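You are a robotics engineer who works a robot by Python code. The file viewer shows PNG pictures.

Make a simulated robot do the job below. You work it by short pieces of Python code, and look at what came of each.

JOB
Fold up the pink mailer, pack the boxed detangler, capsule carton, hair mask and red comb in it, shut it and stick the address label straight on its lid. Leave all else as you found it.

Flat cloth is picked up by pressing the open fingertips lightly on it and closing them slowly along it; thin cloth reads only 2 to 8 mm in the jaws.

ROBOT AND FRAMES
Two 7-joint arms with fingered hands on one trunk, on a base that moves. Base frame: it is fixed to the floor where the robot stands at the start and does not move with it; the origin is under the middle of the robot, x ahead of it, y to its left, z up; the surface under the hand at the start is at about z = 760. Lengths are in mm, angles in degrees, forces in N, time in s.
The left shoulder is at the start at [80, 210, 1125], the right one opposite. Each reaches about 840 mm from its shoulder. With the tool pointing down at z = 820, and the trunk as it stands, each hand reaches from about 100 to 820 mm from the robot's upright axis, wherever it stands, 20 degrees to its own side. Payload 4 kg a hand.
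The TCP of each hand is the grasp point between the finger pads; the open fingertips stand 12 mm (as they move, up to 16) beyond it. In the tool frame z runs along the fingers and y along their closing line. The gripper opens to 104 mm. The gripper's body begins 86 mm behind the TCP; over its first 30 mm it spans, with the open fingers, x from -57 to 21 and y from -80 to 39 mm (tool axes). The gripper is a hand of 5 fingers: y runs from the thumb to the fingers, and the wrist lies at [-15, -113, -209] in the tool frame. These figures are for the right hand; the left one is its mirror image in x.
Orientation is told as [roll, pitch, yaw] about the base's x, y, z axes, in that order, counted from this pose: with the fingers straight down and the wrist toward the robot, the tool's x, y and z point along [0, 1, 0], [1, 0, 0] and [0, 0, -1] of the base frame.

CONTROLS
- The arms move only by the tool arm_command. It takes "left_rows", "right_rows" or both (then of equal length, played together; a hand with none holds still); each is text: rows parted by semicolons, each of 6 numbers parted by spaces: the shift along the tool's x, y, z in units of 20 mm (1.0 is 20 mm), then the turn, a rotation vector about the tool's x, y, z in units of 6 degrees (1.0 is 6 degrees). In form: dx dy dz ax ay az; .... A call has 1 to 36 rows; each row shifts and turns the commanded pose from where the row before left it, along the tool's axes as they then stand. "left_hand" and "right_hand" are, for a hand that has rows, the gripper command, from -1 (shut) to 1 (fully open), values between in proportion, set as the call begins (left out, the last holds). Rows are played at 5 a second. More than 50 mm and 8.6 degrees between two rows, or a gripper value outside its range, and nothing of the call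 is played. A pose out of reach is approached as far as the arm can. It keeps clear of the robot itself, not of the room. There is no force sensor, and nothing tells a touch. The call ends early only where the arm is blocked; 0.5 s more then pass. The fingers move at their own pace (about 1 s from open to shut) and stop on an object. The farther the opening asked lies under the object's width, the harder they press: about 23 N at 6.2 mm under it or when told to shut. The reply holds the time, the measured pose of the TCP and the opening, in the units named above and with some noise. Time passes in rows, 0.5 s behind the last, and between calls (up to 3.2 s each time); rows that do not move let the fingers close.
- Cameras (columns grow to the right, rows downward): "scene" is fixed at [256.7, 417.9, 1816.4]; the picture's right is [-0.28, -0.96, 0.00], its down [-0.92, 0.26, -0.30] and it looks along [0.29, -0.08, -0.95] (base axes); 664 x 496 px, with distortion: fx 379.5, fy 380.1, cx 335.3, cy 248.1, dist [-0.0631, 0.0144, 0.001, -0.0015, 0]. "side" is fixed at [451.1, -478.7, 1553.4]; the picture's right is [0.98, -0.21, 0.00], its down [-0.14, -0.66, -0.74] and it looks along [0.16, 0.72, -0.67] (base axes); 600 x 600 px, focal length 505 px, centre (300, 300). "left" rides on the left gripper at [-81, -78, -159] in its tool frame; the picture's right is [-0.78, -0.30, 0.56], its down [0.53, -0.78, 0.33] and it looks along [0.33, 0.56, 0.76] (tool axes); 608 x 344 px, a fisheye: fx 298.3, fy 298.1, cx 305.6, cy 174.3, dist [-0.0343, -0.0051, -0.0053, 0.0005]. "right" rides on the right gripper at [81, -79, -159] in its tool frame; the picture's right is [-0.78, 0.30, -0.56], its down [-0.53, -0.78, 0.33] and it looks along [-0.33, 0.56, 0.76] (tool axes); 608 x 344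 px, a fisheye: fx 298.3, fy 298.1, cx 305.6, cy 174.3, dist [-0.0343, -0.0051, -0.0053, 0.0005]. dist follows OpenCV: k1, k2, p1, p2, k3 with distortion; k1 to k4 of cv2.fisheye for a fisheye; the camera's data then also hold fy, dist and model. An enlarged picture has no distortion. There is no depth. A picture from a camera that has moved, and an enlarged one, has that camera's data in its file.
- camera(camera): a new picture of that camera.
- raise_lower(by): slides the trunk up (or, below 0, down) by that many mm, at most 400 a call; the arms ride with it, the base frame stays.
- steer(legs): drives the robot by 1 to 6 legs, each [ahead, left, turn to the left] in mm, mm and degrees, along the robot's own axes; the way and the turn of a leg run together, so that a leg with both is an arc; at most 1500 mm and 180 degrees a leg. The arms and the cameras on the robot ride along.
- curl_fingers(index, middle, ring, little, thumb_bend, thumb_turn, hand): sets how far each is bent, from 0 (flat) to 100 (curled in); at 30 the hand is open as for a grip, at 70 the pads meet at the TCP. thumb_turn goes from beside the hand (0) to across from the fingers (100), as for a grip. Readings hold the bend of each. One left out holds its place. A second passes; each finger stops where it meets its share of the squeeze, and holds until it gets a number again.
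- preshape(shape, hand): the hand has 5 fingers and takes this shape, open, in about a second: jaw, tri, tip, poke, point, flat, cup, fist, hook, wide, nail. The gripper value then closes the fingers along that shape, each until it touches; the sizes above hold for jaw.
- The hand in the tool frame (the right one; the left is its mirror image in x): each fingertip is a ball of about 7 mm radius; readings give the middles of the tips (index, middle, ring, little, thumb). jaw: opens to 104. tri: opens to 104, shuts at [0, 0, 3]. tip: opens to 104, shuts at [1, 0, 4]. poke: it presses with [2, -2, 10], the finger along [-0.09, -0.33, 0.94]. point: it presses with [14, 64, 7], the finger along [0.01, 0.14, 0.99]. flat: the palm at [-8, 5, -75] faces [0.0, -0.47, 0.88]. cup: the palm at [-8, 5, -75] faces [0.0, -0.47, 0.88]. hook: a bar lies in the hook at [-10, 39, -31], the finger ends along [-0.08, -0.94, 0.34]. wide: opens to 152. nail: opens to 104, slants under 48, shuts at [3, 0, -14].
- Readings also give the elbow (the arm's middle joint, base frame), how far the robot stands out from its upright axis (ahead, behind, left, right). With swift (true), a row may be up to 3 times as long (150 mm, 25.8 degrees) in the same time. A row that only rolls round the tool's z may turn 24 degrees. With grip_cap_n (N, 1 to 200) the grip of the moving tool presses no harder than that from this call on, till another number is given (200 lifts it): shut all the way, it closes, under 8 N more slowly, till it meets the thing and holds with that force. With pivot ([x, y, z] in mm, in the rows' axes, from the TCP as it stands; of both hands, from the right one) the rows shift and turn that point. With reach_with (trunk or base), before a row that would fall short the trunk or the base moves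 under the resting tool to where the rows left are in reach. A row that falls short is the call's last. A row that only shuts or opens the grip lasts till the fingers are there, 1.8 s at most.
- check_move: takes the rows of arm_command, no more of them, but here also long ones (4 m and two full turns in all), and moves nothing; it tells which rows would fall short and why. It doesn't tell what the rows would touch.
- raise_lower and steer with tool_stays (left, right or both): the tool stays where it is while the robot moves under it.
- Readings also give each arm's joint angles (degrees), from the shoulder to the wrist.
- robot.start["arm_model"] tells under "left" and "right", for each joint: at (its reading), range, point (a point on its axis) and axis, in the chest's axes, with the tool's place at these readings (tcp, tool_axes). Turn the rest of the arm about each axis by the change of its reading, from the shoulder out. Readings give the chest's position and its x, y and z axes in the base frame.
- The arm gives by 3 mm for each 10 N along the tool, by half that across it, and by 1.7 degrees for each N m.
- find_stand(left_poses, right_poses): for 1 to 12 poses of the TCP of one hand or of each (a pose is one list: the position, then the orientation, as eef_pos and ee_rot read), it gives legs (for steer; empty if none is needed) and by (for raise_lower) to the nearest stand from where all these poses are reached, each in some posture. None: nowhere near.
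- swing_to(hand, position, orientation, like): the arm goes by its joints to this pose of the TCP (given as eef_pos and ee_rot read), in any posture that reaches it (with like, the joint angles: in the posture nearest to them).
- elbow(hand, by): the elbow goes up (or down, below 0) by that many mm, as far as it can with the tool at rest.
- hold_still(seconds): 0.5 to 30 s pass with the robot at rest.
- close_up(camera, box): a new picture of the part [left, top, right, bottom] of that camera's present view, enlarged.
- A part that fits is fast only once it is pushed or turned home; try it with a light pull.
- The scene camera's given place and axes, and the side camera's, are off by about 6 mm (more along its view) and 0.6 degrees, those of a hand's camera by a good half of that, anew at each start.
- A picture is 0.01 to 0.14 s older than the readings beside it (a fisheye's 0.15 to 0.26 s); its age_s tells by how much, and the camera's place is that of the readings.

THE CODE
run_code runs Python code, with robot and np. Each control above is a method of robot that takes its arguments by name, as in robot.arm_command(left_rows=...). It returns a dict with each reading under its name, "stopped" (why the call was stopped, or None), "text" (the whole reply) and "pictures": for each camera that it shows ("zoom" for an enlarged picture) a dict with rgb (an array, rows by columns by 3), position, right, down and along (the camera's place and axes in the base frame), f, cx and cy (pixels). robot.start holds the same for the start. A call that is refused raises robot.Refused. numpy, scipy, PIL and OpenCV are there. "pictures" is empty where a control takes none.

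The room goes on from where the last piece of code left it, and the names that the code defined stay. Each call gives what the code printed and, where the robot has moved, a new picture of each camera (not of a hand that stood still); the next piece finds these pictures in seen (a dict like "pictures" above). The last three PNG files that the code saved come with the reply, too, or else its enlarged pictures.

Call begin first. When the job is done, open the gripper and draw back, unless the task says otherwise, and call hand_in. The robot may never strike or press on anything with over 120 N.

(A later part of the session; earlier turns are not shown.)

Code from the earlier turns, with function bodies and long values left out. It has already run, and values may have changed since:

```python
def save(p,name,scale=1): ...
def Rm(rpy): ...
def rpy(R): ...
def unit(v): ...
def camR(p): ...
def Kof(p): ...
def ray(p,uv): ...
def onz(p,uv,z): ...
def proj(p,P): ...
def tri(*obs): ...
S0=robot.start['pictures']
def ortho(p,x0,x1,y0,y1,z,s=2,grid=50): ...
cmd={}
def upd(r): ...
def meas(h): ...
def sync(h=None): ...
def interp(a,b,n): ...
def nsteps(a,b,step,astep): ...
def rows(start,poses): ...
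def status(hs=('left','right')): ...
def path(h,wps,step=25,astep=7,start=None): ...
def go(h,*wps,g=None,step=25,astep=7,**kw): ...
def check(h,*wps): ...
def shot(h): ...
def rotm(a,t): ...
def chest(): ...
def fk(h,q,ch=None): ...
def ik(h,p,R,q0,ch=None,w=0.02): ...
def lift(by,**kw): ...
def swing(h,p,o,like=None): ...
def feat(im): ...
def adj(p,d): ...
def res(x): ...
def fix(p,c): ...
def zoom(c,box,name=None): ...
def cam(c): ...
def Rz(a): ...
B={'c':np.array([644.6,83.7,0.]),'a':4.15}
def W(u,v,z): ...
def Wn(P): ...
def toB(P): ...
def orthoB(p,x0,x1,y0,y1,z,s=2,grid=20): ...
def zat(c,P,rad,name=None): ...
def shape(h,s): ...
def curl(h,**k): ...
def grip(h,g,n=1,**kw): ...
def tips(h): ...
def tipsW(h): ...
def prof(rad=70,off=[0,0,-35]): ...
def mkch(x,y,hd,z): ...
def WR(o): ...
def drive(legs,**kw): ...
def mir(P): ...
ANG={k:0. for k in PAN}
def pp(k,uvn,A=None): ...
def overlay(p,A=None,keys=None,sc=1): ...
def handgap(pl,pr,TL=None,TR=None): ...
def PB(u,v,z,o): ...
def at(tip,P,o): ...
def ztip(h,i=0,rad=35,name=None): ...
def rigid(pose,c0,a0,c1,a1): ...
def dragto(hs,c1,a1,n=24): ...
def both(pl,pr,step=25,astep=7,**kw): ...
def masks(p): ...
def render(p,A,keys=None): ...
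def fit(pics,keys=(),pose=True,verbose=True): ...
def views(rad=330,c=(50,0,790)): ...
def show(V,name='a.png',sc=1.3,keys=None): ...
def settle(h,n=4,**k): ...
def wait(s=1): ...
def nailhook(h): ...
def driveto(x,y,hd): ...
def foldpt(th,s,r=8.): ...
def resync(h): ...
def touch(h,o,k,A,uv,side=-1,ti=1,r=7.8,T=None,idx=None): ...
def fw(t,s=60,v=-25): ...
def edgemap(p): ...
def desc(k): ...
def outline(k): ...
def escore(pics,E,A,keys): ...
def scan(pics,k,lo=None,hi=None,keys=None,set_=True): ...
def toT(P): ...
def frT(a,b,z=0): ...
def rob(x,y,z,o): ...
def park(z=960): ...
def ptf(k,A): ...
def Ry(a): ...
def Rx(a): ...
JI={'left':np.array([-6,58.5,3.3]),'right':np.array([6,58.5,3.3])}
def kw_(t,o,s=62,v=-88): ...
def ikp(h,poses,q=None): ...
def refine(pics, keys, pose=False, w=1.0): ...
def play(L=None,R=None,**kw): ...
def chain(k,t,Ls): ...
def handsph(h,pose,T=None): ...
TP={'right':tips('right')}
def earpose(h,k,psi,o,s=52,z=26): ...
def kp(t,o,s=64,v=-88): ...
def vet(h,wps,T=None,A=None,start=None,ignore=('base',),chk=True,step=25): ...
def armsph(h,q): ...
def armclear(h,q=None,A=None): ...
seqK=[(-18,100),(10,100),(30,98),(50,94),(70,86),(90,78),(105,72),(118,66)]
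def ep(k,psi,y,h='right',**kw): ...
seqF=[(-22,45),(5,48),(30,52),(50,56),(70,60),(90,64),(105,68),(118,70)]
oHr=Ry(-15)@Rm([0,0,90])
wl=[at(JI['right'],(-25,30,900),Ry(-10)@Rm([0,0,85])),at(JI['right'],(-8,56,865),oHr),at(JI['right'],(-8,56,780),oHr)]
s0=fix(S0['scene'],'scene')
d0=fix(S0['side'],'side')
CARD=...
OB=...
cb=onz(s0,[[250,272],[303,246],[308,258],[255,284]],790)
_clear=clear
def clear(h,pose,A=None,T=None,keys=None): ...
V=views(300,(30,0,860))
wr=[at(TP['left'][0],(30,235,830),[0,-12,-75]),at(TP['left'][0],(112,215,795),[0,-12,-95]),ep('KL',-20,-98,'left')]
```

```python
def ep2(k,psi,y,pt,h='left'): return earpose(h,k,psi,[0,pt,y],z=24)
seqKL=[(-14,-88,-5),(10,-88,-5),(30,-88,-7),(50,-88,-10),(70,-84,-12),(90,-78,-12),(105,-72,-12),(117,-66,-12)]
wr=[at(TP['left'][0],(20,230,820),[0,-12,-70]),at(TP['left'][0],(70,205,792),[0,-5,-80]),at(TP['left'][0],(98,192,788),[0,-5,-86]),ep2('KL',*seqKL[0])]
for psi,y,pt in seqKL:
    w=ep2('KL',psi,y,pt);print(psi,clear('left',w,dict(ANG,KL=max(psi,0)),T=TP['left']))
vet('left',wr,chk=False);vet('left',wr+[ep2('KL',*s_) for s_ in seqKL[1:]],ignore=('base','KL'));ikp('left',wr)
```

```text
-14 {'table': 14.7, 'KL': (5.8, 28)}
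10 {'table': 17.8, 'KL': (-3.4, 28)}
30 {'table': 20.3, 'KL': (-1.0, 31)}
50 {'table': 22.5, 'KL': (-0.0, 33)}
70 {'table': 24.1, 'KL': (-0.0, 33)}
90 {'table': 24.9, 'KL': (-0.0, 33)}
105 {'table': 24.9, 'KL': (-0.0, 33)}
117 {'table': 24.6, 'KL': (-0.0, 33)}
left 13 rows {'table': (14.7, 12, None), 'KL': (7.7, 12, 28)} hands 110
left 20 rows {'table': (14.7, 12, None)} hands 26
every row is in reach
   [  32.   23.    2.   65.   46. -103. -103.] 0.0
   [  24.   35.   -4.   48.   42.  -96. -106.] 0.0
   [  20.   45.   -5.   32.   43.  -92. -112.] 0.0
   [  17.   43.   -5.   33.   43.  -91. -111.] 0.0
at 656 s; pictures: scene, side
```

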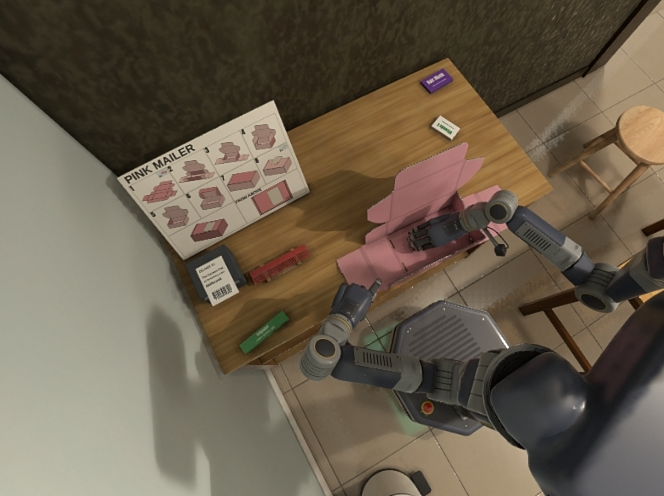

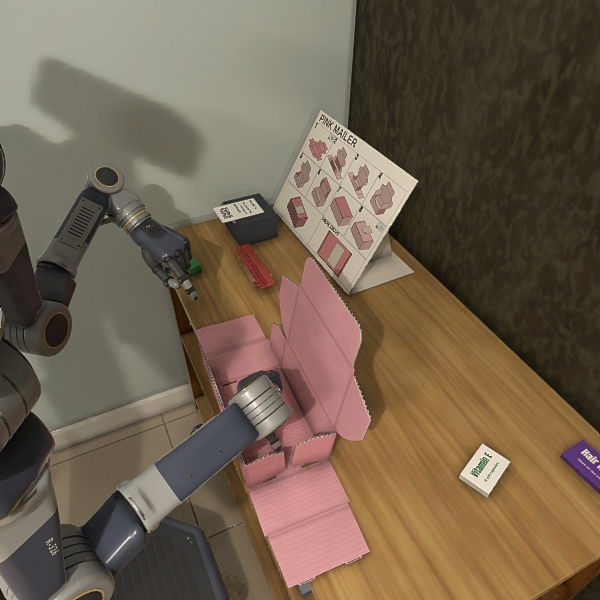

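```python
seqKL=[(-14,-92,-6),(10,-94,-8),(30,-93,-9),(50,-90,-10),(70,-84,-12),(90,-78,-12),(105,-72,-12),(116,-66,-12)]
wr[-1]=ep2('KL',*seqKL[0])
go('left',*wr,step=15)
go('left',*[ep2('KL',*s_) for s_ in seqKL[1:]],step=4,astep=3)
wait(25)
go('left',ep2('KL',95,-72,-12),ep2('KL',70,-76,-12),at(TP['left'][0],(10,200,800),[0,-12,-70]),step=5,astep=3)
ANG['KL']=94
wr=[at(TP['left'][0],(-30,225,805),[0,-12,-58]),at(TP['left'][0],(-103,210,790),[0,-12,-45]),ep('FL',-22,-45,'left')]
vet('left',wr,chk=False);vet('left',wr+[ep('FL',p,-y,'left') for p,y in seqF[1:]],ignore=('base','FL'))
V=[zat('side',W(0,100,800),140),zat('scene',W(0,100,800),140),cam('left')];scan(V,'KL');show(V[:2],'b.png')
```

```text
left pos [590.8 296.6 775.4] rpy [  0.2  -6.  -82.1] err [-0.3  0.3  0.5] aerr 0.3 gap 0.0 J [  18.   46.  -10.   29.   48.  -91. -114.]
left pos [505.  217.5 778.7] rpy [ -0.2 -12.  -56.4] err [-0.6  1.3  0.4] aerr 0.3 gap 96.2 J [ 20.   9.  -4.  79.  50. -85. -89.]
left pos [475.9 317.1 786.7] rpy [  0.1 -12.2 -60.1] err [-0.5  0.9  0. ] aerr 0.3 gap 0.1 J [  31.   18.    0.   69.   48. -100. -103.]
left 10 rows {'table': (17.0, 9, None)} hands 126
left 19 rows {'table': (17.0, 9, None)} hands 30
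every row is in reach
KL [(93.0, 0.76), (123.0, 0.37), (81.5, 0.37)]
at 701 s; pictures: scene, left, side, b.png
```

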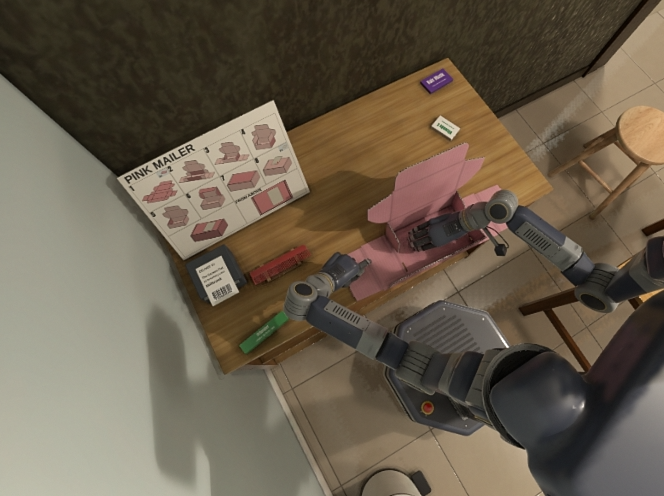

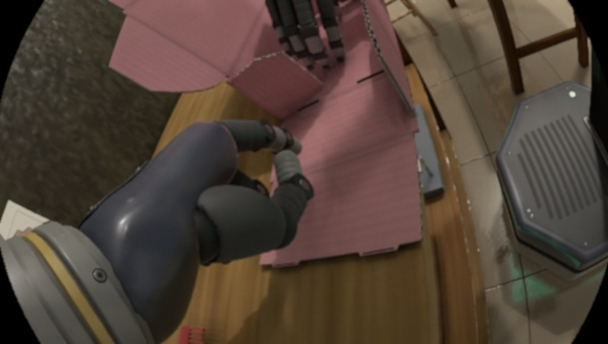

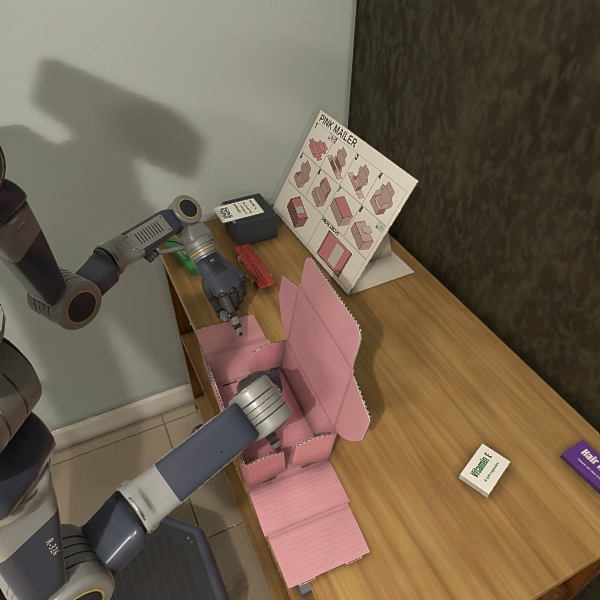

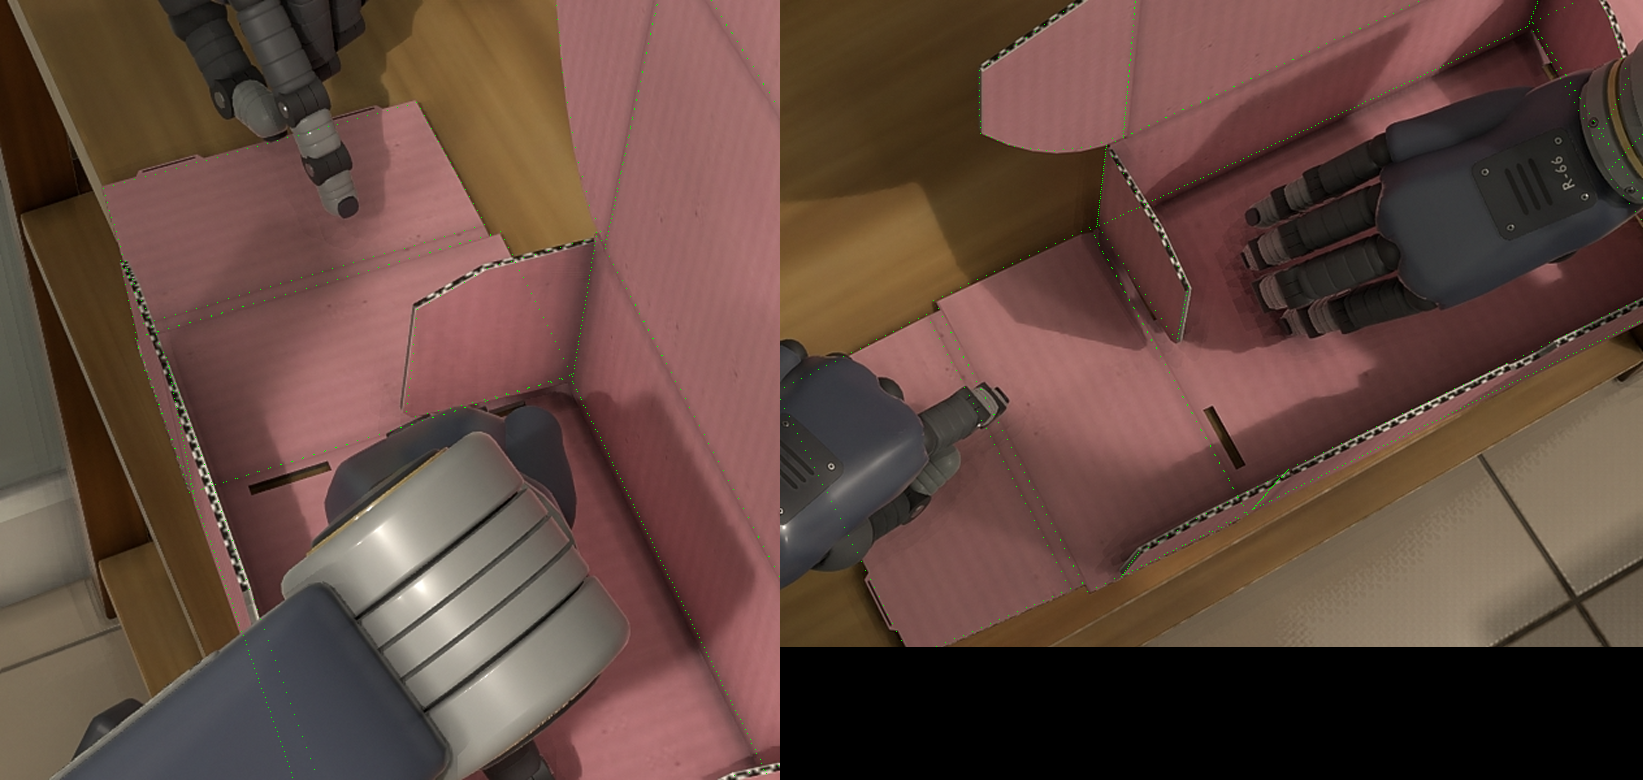

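```python
go('left',*wr,step=15)
go('left',*[ep('FL',min(p,116),-y,'left') for p,y in seqF[1:]],step=4,astep=3)
wait(25)
go('left',ep('FL',95,-66,'left'),ep('FL',70,-62,'left'),at(TP['left'][0],(-30,200,800),[0,-12,-60]),step=5,astep=3)
go('left',at(TP['left'][0],(-80,280,860),[0,-15,-45]))
ANG['FL']=93;V=[zat('side',W(0,60,800),190),zat('scene',W(0,60,800),190)];scan(V,'F',keys=['F','FL']);scan(V,'FL');refine(V,['F','FL','K','KL','lid'],True);show(V,'b.png');print(toT(B['c']))
```

```text
left pos [352.3 242.3 771.4] rpy [ -0.3 -11.8 -35.3] err [ 0.5 -1.   0.3] aerr 0.4 gap 0.1 J [  42.  -21.    3.  102.   50.  -88. -100.]
left pos [461.4 209.2 772.9] rpy [ -0.2 -12.  -60. ] err [-0.1 -0.2  0.8] aerr 0.3 gap 0.1 J [ 29.   2. -11.  84.  49. -89. -94.]
left pos [426.4 305.2 785.6] rpy [ -0.1 -12.3 -50.2] err [-0.4 -0.2 -1.1] aerr 0.3 gap 0.0 J [ 38.   5.  -0.  84.  48. -99. -99.]
left pos [350.6 365.6 844. ] rpy [  0.1 -15.1 -35. ] err [-0.4 -0.5  0.5] aerr 0.3 gap 0.0 J [  50.    3.   11.   95.   52. -112.  -97.]
F [(89.75, 0.81), (83.25, 0.64), (93.75, 0.55)]
FL [(92.0, 0.9), (117.5, 0.38), (71.0, 0.33)]
c [518.1  56.5] a 9.74 {'F': 90.5, 'FL': 90.8, 'K': 81.9, 'KL': 91.8, 'lid': -2.0}
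[ 43.9 433.2   0. ]
at 746 s; pictures: scene, left, side, b.png
```

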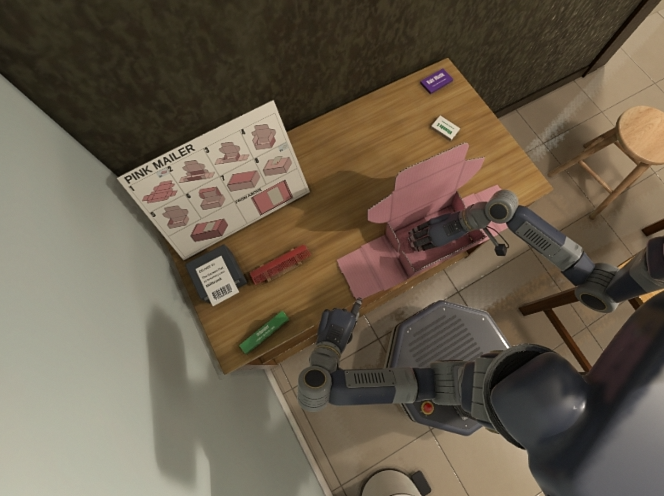

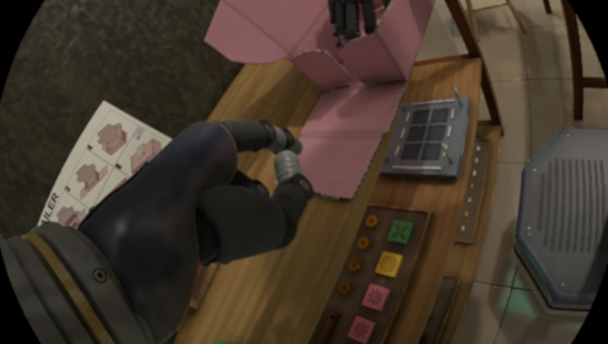

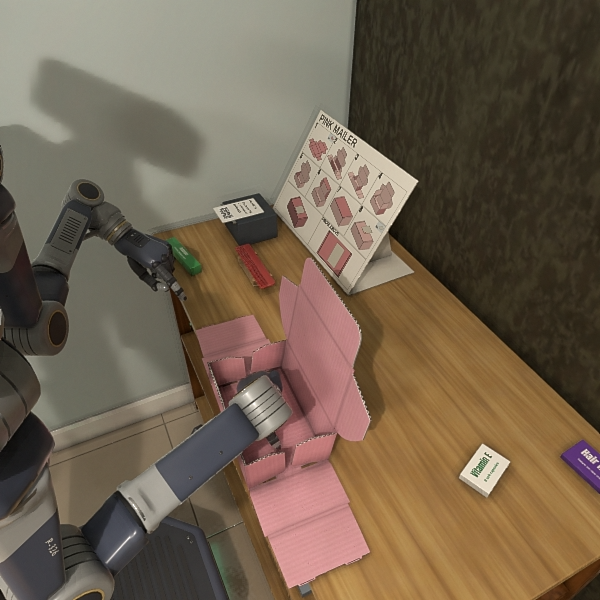

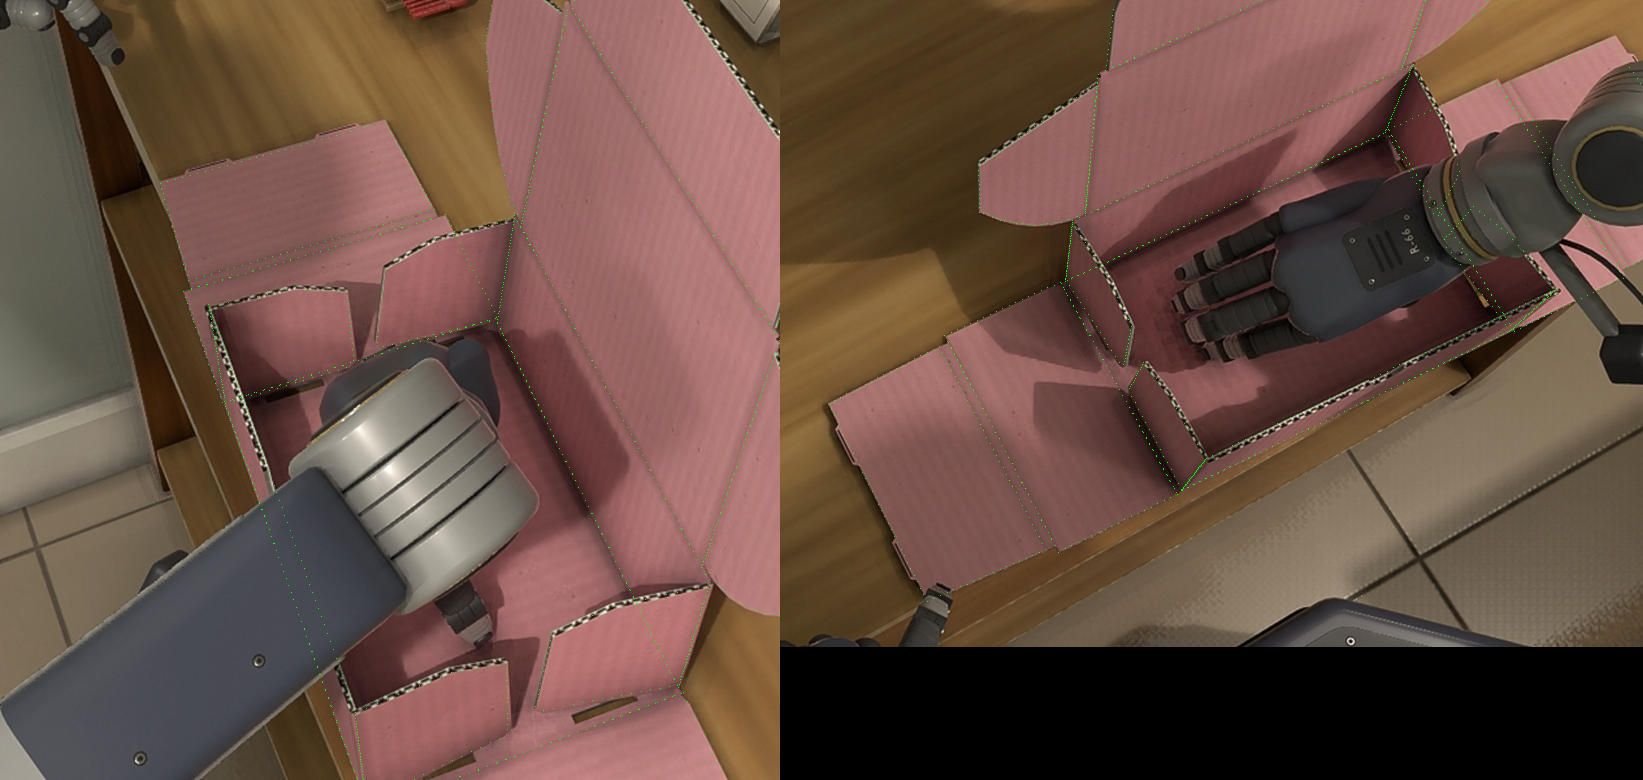

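```python
go('right',(cmd['right'][0]+[0,0,20],None),step=8)
oPr=Ry(9)@Rm([0,0,93])
ws=[at(JI['right'],(-35,70,785),Rm([0,0,92])),at(JI['right'],(-55,75,775.5),oPr)]
vet('right',ws);print(clear('right',at(JI['right'],(-64,75,775.5),oPr)))
go('right',*ws,step=8);go('right',at(JI['right'],(-83,75,775.5),oPr),step=3)
go('right',at(JI['right'],(-55,70,782),Ry(3)@Rm([0,0,95])),step=6)
B['c']=B['c']+Rz(10)@[-10,0,0];B['a']+=5
V=views(300,(0,0,830));fit(V);refine(V,['F','K','lid'],True);show(V,'b.png');print(toT(B['c']),toB([frT(0,600),frT(0,700),frT(0,200)]))
```

```text
right pos [516.1  54.9 787.8] rpy [-14.9   0.1 100. ] err [0.3 0.9 0.1] aerr 0.2 gap 101.1 J [ 38.   3. -58.  92.  32. -67. -76.]
right 5 rows {'table': (4.6, 4, None), 'F': (9.8, 4, 33)} hands 199
every row is in reach
{'table': 4.6, 'base': (3.0, 42), 'F': (0.8, 33)}
right pos [470.1  65.8 777.4] rpy [  9.   -0.3 102.8] err [-0.2  0.4  0.1] aerr 0.2 gap 101.5 J [ 28.  18. -60.  80.  52. -77. -60.]
right pos [439.9  59.4 775.5] rpy [  9.2  -0.5 102.7] err [-2.8 -1.3 -1.8] aerr 0.2 gap 101.6 J [ 32.  11. -61.  85.  46. -79. -61.]
right pos [471.2  61.  785.9] rpy [  3.2  -0.2 104.6] err [-1.7 -0.2  1.2] aerr 0.3 gap 101.6 J [ 32.  14. -62.  86.  47. -77. -63.]
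fit c [503.   56.8] a 13.24 {} 3899
c [503.   56.8] a 13.24 {'F': 90.5, 'K': 81.9, 'lid': -2.0}
[ 29.2 436.8   0. ] [[ -28.3  163.3    0. ]
 [ -27.7  263.3    0. ]
 [ -30.6 -236.7    0. ]]
at 755 s; pictures: scene, right, side, b.png
```

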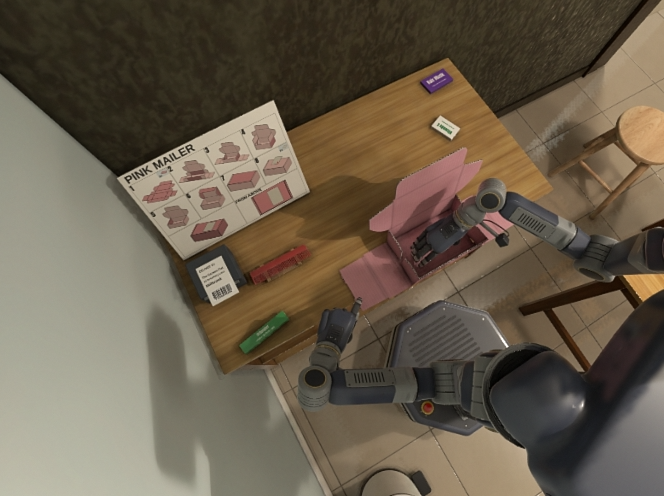

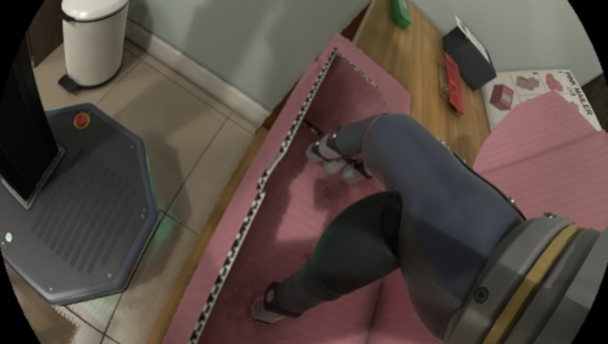

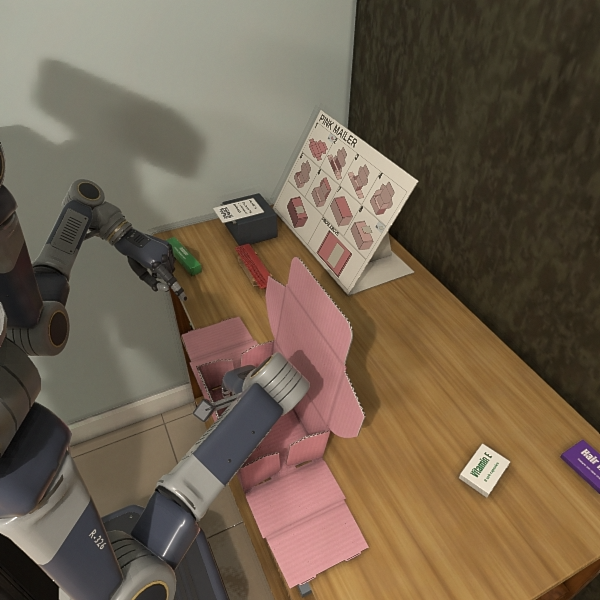

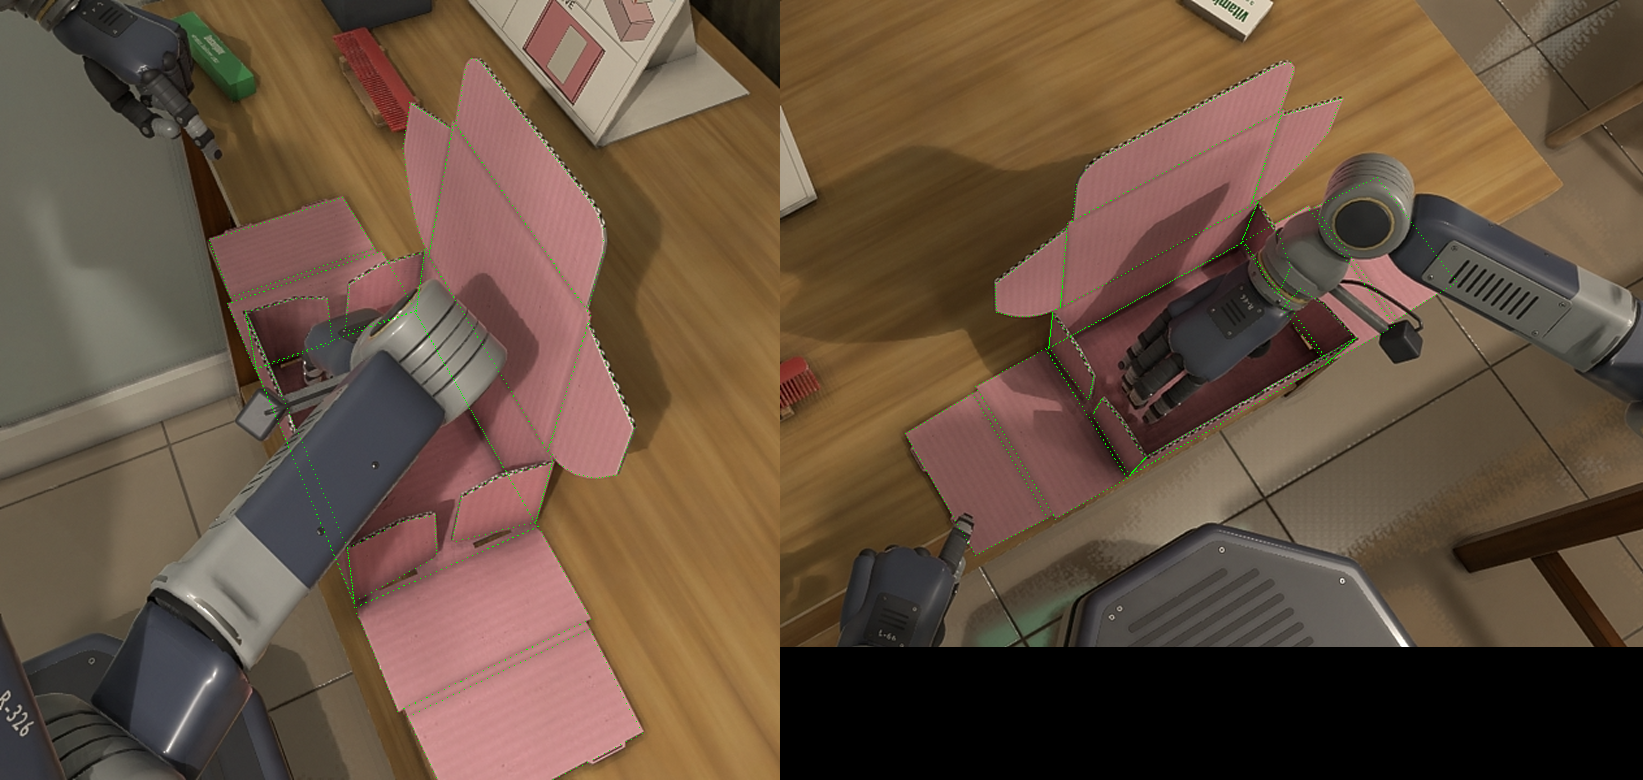

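```python
grip('right',0.2,2);JN={'right':np.array([5.7,38,3.7]),'left':np.array([-5.7,38,3.7])}
def holdpose(h,z=763.5,u=2,v=0,roll=-10): return at(JN[h],(u,v,z),Ry(roll)@Rm([0,0,90 if h=='right' else -90]))
ws=[holdpose('right',785)];vet('right',ws);go('right',*ws,step=10);go('right',holdpose('right'),step=4);print(toB(tipsW('right')))
def sidep(h,th,u,y,pt,s=62,beta=0):
    n='L' if h=='left' else 'R';sg=1 if n=='L' else -1
    A=dict(ANG,**{'S'+n:th,'M'+n:beta/2,'I'+n:beta/2});return touch(h,[0,pt,-sg*y],'S'+n,A,(u,sg*(116+s)),ti=0,T=TP[h]),A
def under(h,u,z,y=35,pt=-28,v=178): sg=1 if h=='left' else -1;return at(TP[h][0],(u,sg*v,z),[0,pt,-sg*y])
wu=[under('left',-105,800),under('left',-100,738),under('left',-61,738)]
vet('left',wu)
seqS=[(15,-61,35,-28),(30,-61,38,-28),(45,-58,42,-26),(60,-50,50,-22),(75,-35,60,-18),(90,-20,70,-15)]
for s_ in seqS:
    w,A=sidep('left',*s_);print(s_,clear('left',w,A),round(handgap(w,cmd['right'])))
check('left',*wu,*[sidep('left',*s_)[0] for s_ in seqS]);ikp('left',wu)
```

```text
right 3 rows {'table': (15.3, 0, None), 'FR': (11.5, 2, 67)} hands 222
every row is in reach
right pos [518.6  19.2 788.9] rpy [-10.    0.2 103. ] err [ 0.1 -2.2 -0.7] aerr 0.3 gap 62.4 J [ 45.   6. -60.  92.  39. -76. -80.]
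right pos [518.7  21.  775.4] rpy [-10.1  -0.4 102.9] err [ 0.2 -0.4  7.3] aerr 0.5 gap 62.0 J [ 45.   5. -59.  89.  39. -74. -82.]
[[  3.7  -0.3 771.5]
 [ 19.4   0.8 773.8]
 [ 35.2   0.6 779.9]
 [ 48.    2.1 795. ]
 [  7.3 -78.2 772.2]]
left 12 rows {'table': (-30.0, 9, None), 'SL': (-5.4, 11, 30), 'ML': (-0.0, 11, 30), 'IL': (4.2, 11, 30)} hands 172
every row is in reach
(15, -61, 35, -28) {'table': 1.3, 'SL': (-7.6, 31), 'ML': (-1.2, 31), 'IL': (3.7, 30)} 165
(30, -61, 38, -28) {'table': 17.1, 'SL': (-8.1, 31), 'ML': (-3.7, 31), 'IL': (-1.5, 30)} 158
(45, -58, 42, -26) {'table': 31.1, 'SL': (-4.9, 31), 'ML': (-5.6, 30), 'IL': (-5.9, 30)} 148
(60, -50, 50, -22) {'table': 42.6, 'SL': (-1.5, 31), 'ML': (-1.1, 31), 'IL': (-0.5, 30)} 134
(75, -35, 60, -18) {'table': 50.7, 'SL': (0.5, 33), 'ML': (2.4, 31), 'IL': (4.9, 31)} 116
(90, -20, 70, -15) {'table': 54.9, 'FL': (4.1, 33), 'SL': (0.4, 33), 'ML': (6.0, 31), 'IL': (8.4, 31)} 97
every row is in reach
left fingertips at the last pose, as now bent (base frame): [[456.0, 173.0, 822.0], [430.0, 254.0, 859.0], [441.0, 266.0, 864.0], [451.0, 273.0, 869.0], [432.0, 202.0, 840.0]]
   [  61.  -27.   10.   94.   65.  -96. -117.] 0.0
   [  60.  -22.   10.   79.   64.  -90. -126.] 0.0
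   [  59.  -19.    3.   78.   65.  -84. -122.] 0.0
at 760 s; pictures: scene, right, side
```

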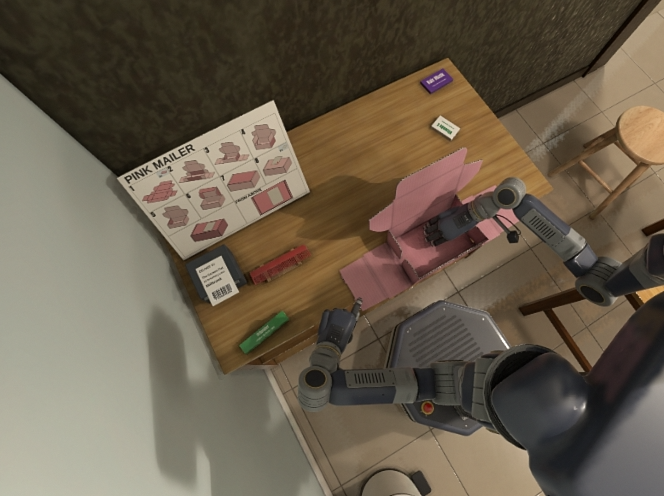

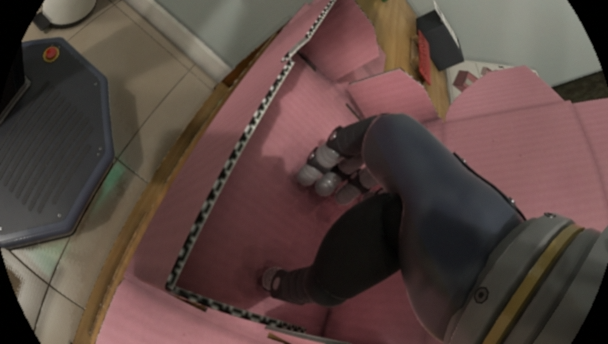

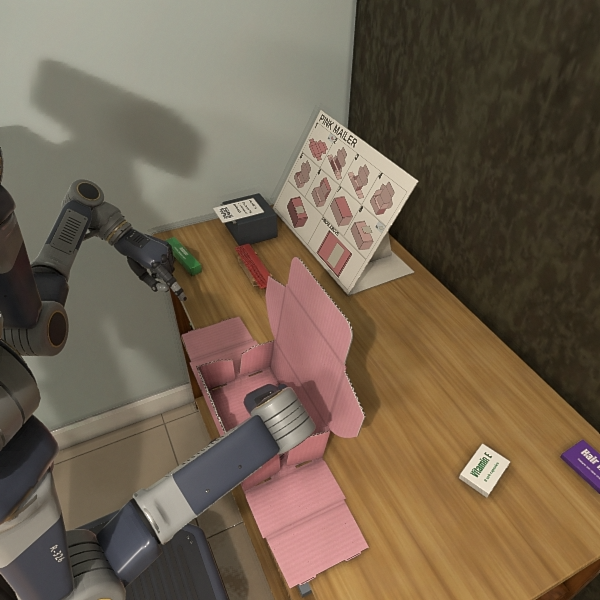

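```python
wu=[under('left',-108,800),under('left',-100,730),under('left',-60,730)]
c,r=handsph('left',wu[-1]);c=toB(c);print('max u',(c[:,0]+r).max())
go('left',wu[0]);go('left',*wu[1:],step=10)
go('left',under('left',-60,760),*[sidep('left',*s_)[0] for s_ in seqS[:3]],step=4,astep=3)
ANG.update(SL=50);V=[zat('side',W(0,120,820),190),zat('scene',W(0,120,820),190)];scan(V,'SL',20,80,keys=desc('SL'));refine(V,['SL','ML','IL'],True);show(V,'a.png')
go('left',*[sidep('left',*s_)[0] for s_ in seqS[3:]],step=4,astep=3)
ANG.update(SL=89);V=[zat('side',W(0,100,830),190),zat('scene',W(0,100,830),190)];refine(V,['SL','ML','IL','F','K'],True);show(V,'b.png')
```

```text
max u -53.12630612310097
left pos [313.4 237.6 771.8] rpy [  0.2 -28.1 -21.6] err [ 2.3 -1.2  1.5] aerr 0.3 gap 0.0 J [  58.  -28.   12.   95.   67.  -95. -117.]
left pos [357.1 250.2 701. ] rpy [  0.  -28.  -21.7] err [-0.7  0.4  0.7] aerr 0.1 gap 0.0 J [  57.  -19.    4.   76.   66.  -83. -123.]
left pos [365.1 244.1 772.8] rpy [ -0.4 -26.  -28.5] err [-1.1  0.3  1.4] aerr 0.4 gap 0.0 J [  53.  -20.    3.   93.   63.  -90. -109.]
SL [(50.0, 0.69), (69.0, 0.34), (77.5, 0.3)]
c [503.   56.8] a 13.15 {'SL': 49.6, 'ML': 1.1, 'IL': -0.8}
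left pos [434.9 233.5 806.1] rpy [ -0.1 -14.7 -56.6] err [ 0.8  2.5 -0.2] aerr 0.4 gap 0.0 J [ 39.  -0. -11.  91.  51. -98. -94.]
c [503.   56.8] a 13.24 {'SL': 94.3, 'ML': -9.2, 'IL': 3.3, 'F': 90.0, 'K': 81.9}
at 775 s; pictures: scene, right, left, side, a.png, b.png
```

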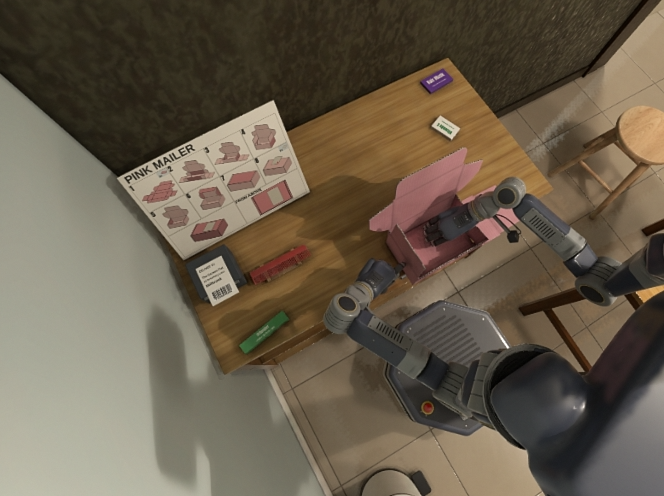

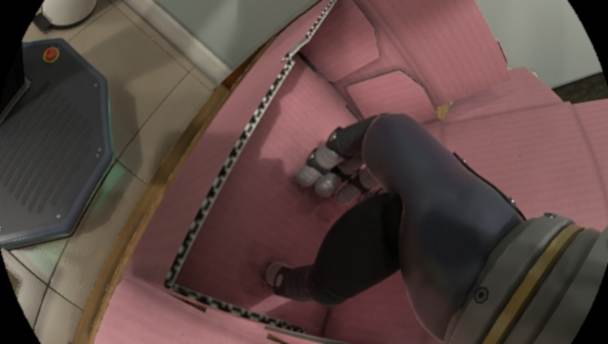

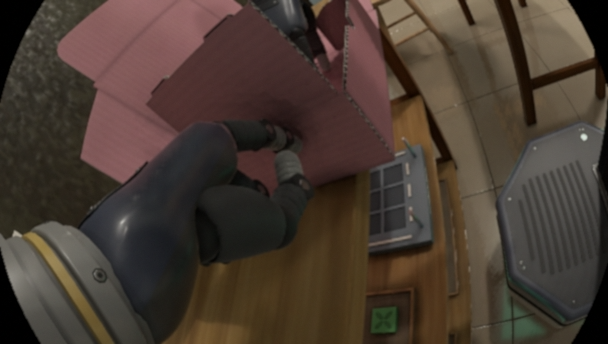

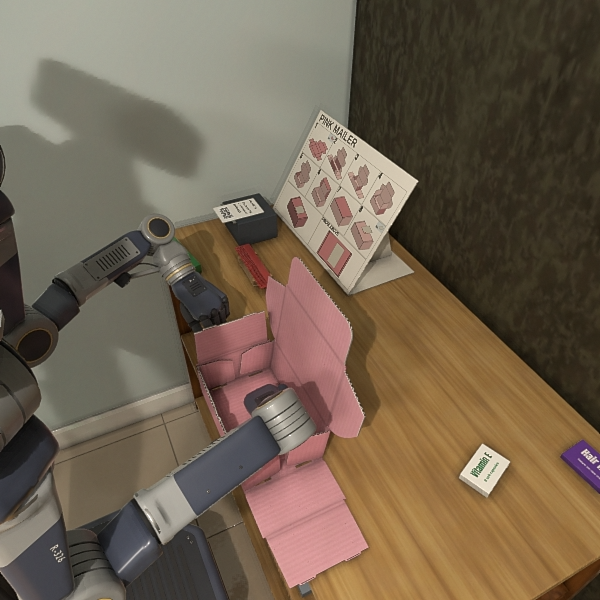

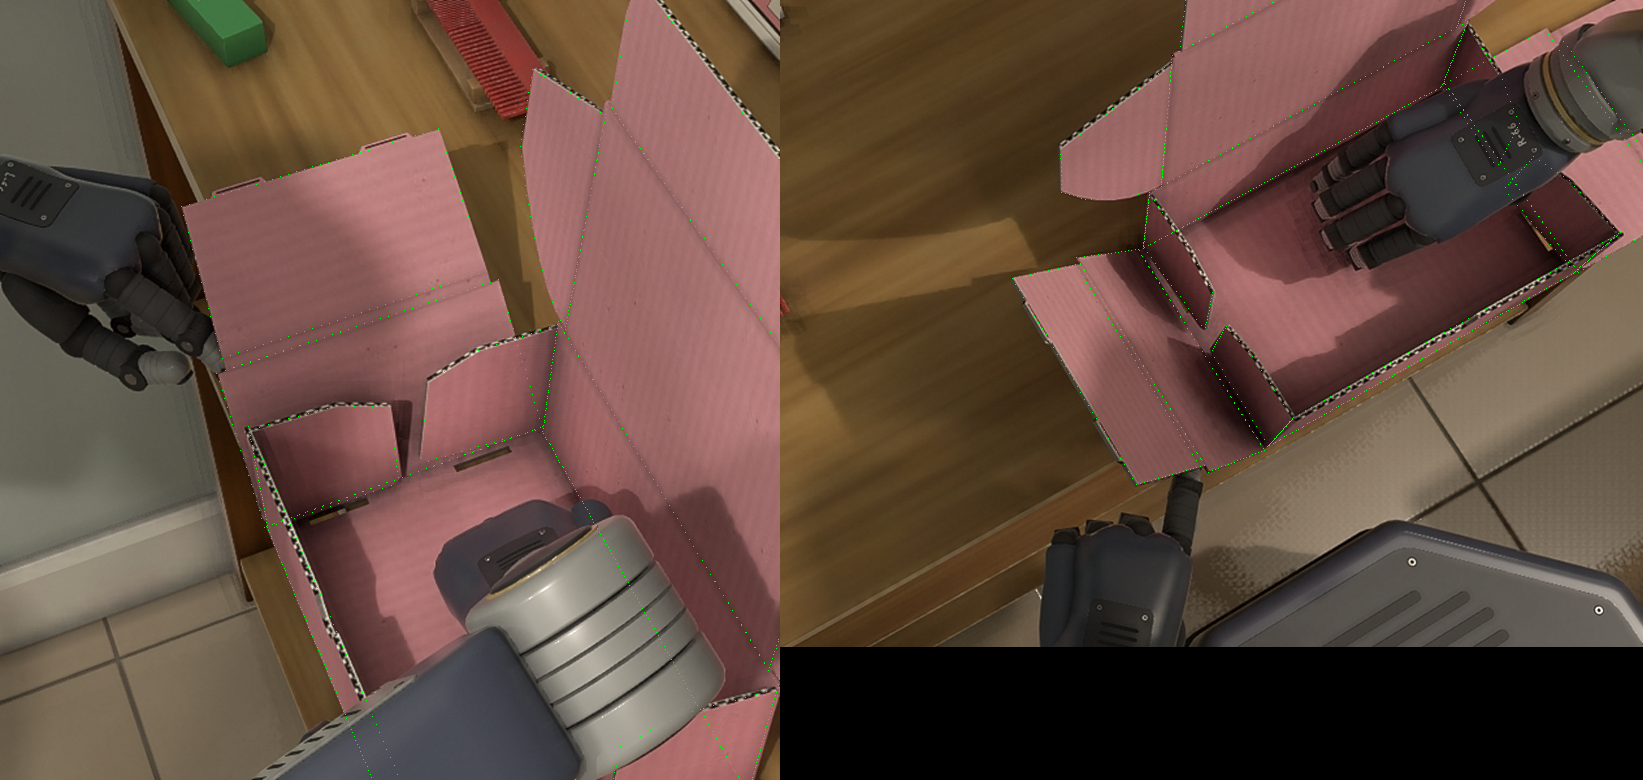

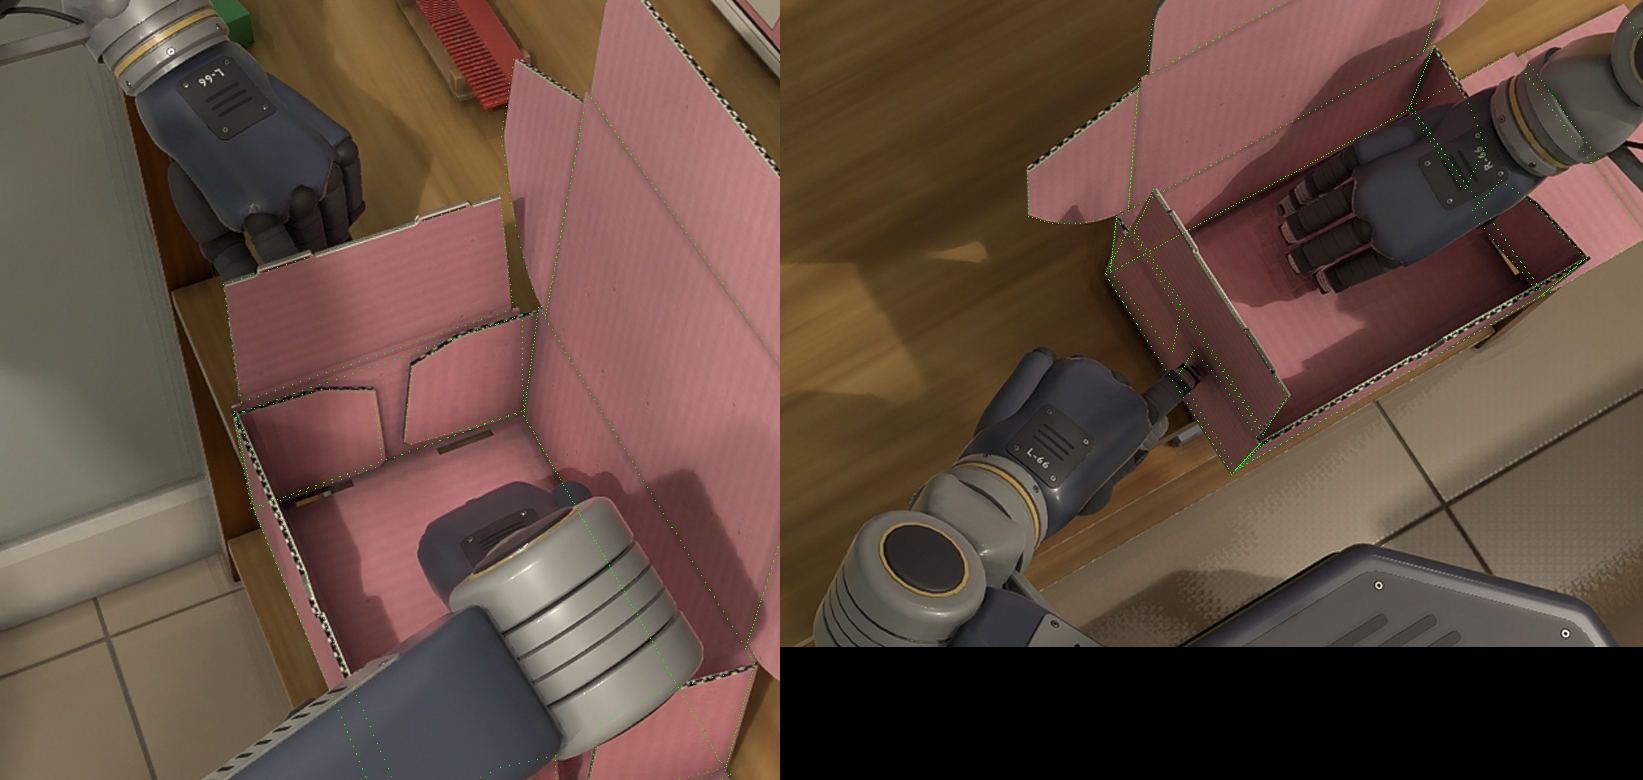

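```python
ANG.update(SL=90,ML=0,IL=0)
def rollp(h,beta,y,pt,s=58,u=-15,th=90):
    n='L' if h=='left' else 'R';sg=1 if n=='L' else -1
    A=dict(ANG,**{'S'+n:th,'M'+n:beta/2,'I'+n:beta/2});return touch(h,[0,pt,-sg*y],'I'+n,A,(u,sg*(201+s)),ti=0,T=TP[h]),A
seqR=[(-5,65,-15),(15,65,-15),(35,66,-12),(55,68,-8),(75,70,-4),(95,72,0),(110,74,3),(125,76,6),(135,78,8)]
for s_ in seqR:
    w,A=rollp('left',*s_);print(s_,clear('left',w,A),clear('right',cmd['right'],A,keys=['IL']),round(handgap(w,cmd['right'])))
check('left',*[rollp('left',*s_)[0] for s_ in seqR]);ikp('left',[rollp('left',*s_)[0] for s_ in seqR])
```

```text
(-5, 65, -15) {'table': 136.7, 'IL': (-1.3, 33)} {'table': -3.6} 129
(15, 65, -15) {'table': 137.6, 'IL': (-0.9, 33)} {'table': -3.6} 110
(35, 66, -12) {'table': 131.3, 'IL': (-0.6, 33)} {'table': -3.6} 89
(55, 68, -8) {'table': 118.5, 'IL': (-0.2, 33)} {'table': -3.6} 68
(75, 70, -4) {'table': 100.7, 'IL': (0.2, 33)} {'table': -3.6} 51
(95, 72, 0) {'table': 80.1, 'IL': (0.6, 33)} {'table': -3.6} 39
(110, 74, 3) {'table': 64.2, 'IL': (0.9, 33)} {'table': -3.6} 35
(125, 76, 6) {'table': 49.1, 'FL': (9.7, 67), 'SL': (6.0, 67), 'ML': (0.7, 67), 'IL': (0.7, 67)} {'table': -3.6} 34
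(135, 78, 8) {'table': 39.9, 'FL': (1.4, 67), 'KL': (10.5, 46), 'SL': (-2.4, 67), 'ML': (-7.6, 67), 'IL': (-7.6, 67)} {'table': -3.6} 37
every row is in reach
left fingertips at the last pose, as now bent (base frame): [[475.0, 114.0, 808.0], [469.0, 181.0, 873.0], [483.0, 190.0, 879.0], [494.0, 193.0, 883.0], [459.0, 139.0, 838.0]]
   [  40.    1.  -11.  106.   54. -104.  -80.] 0.0
   [  38.   -1.  -13.  108.   53. -101.  -78.] 0.0
   [ 35.  -2. -16. 109.  49. -99. -74.] 0.0
   [ 31.  -1. -19. 108.  45. -97. -71.] 0.0
   [ 29.   0. -22. 107.  40. -95. -70.] 0.0
   [ 26.   2. -24. 104.  36. -94. -69.] 0.0
   [ 25.   3. -25. 101.  34. -94. -69.] 0.0
   [ 24.   5. -26.  99.  32. -93. -70.] 0.0
   [ 24.   6. -27.  97.  31. -94. -72.] 0.0
at 775 s; pictures: scene, side
```

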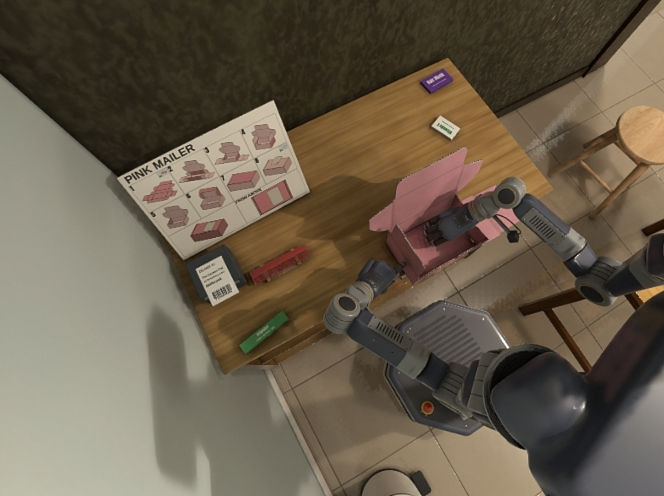

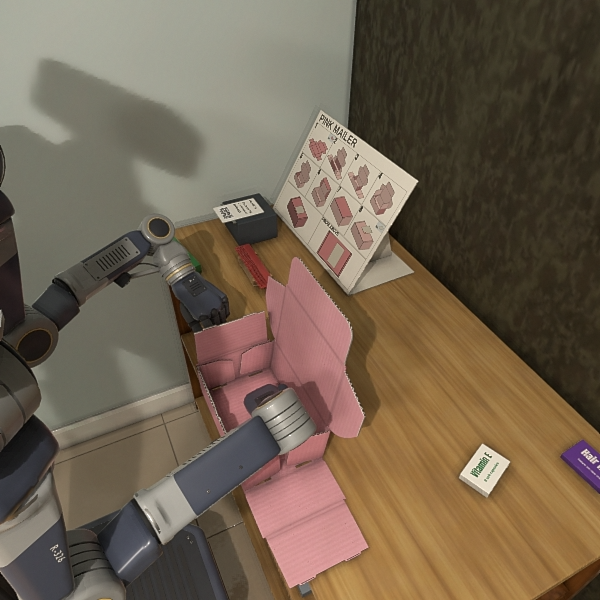

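```python
go('left',sidep('left',85,-18,68,-15,s=70)[0],rollp('left',-10,65,-15,th=86)[0],step=8)
go('left',*[rollp('left',*s_)[0] for s_ in seqR[1:5]],step=4,astep=3)
ANG.update(ML=38,IL=38);V=[zat('side',W(0,90,830),130),zat('scene',W(0,90,830),130)];refine(V,['SL','ML','IL','F'],False);show(V,'b.png');save(overlay(cam('right'),sc=2),'a.png')
```

```text
left pos [429.6 251.8 885.5] rpy [ -0.1 -14.7 -51.8] err [0.5 2.1 2.1] aerr 0.3 gap 0.0 J [  40.    2.   -9.  104.   54. -106.  -81.]
left pos [453.9 169.9 863.1] rpy [ -0.5  -4.2 -56.8] err [ 1.3 -0.2  0.7] aerr 0.5 gap 0.0 J [ 27.   1. -20. 107.  41. -96. -69.]
c [503.   56.8] a 13.24 {'SL': 90.7, 'ML': 43.4, 'IL': 29.6, 'F': 89.3}
at 783 s; pictures: scene, left, side, b.png, a.png
```

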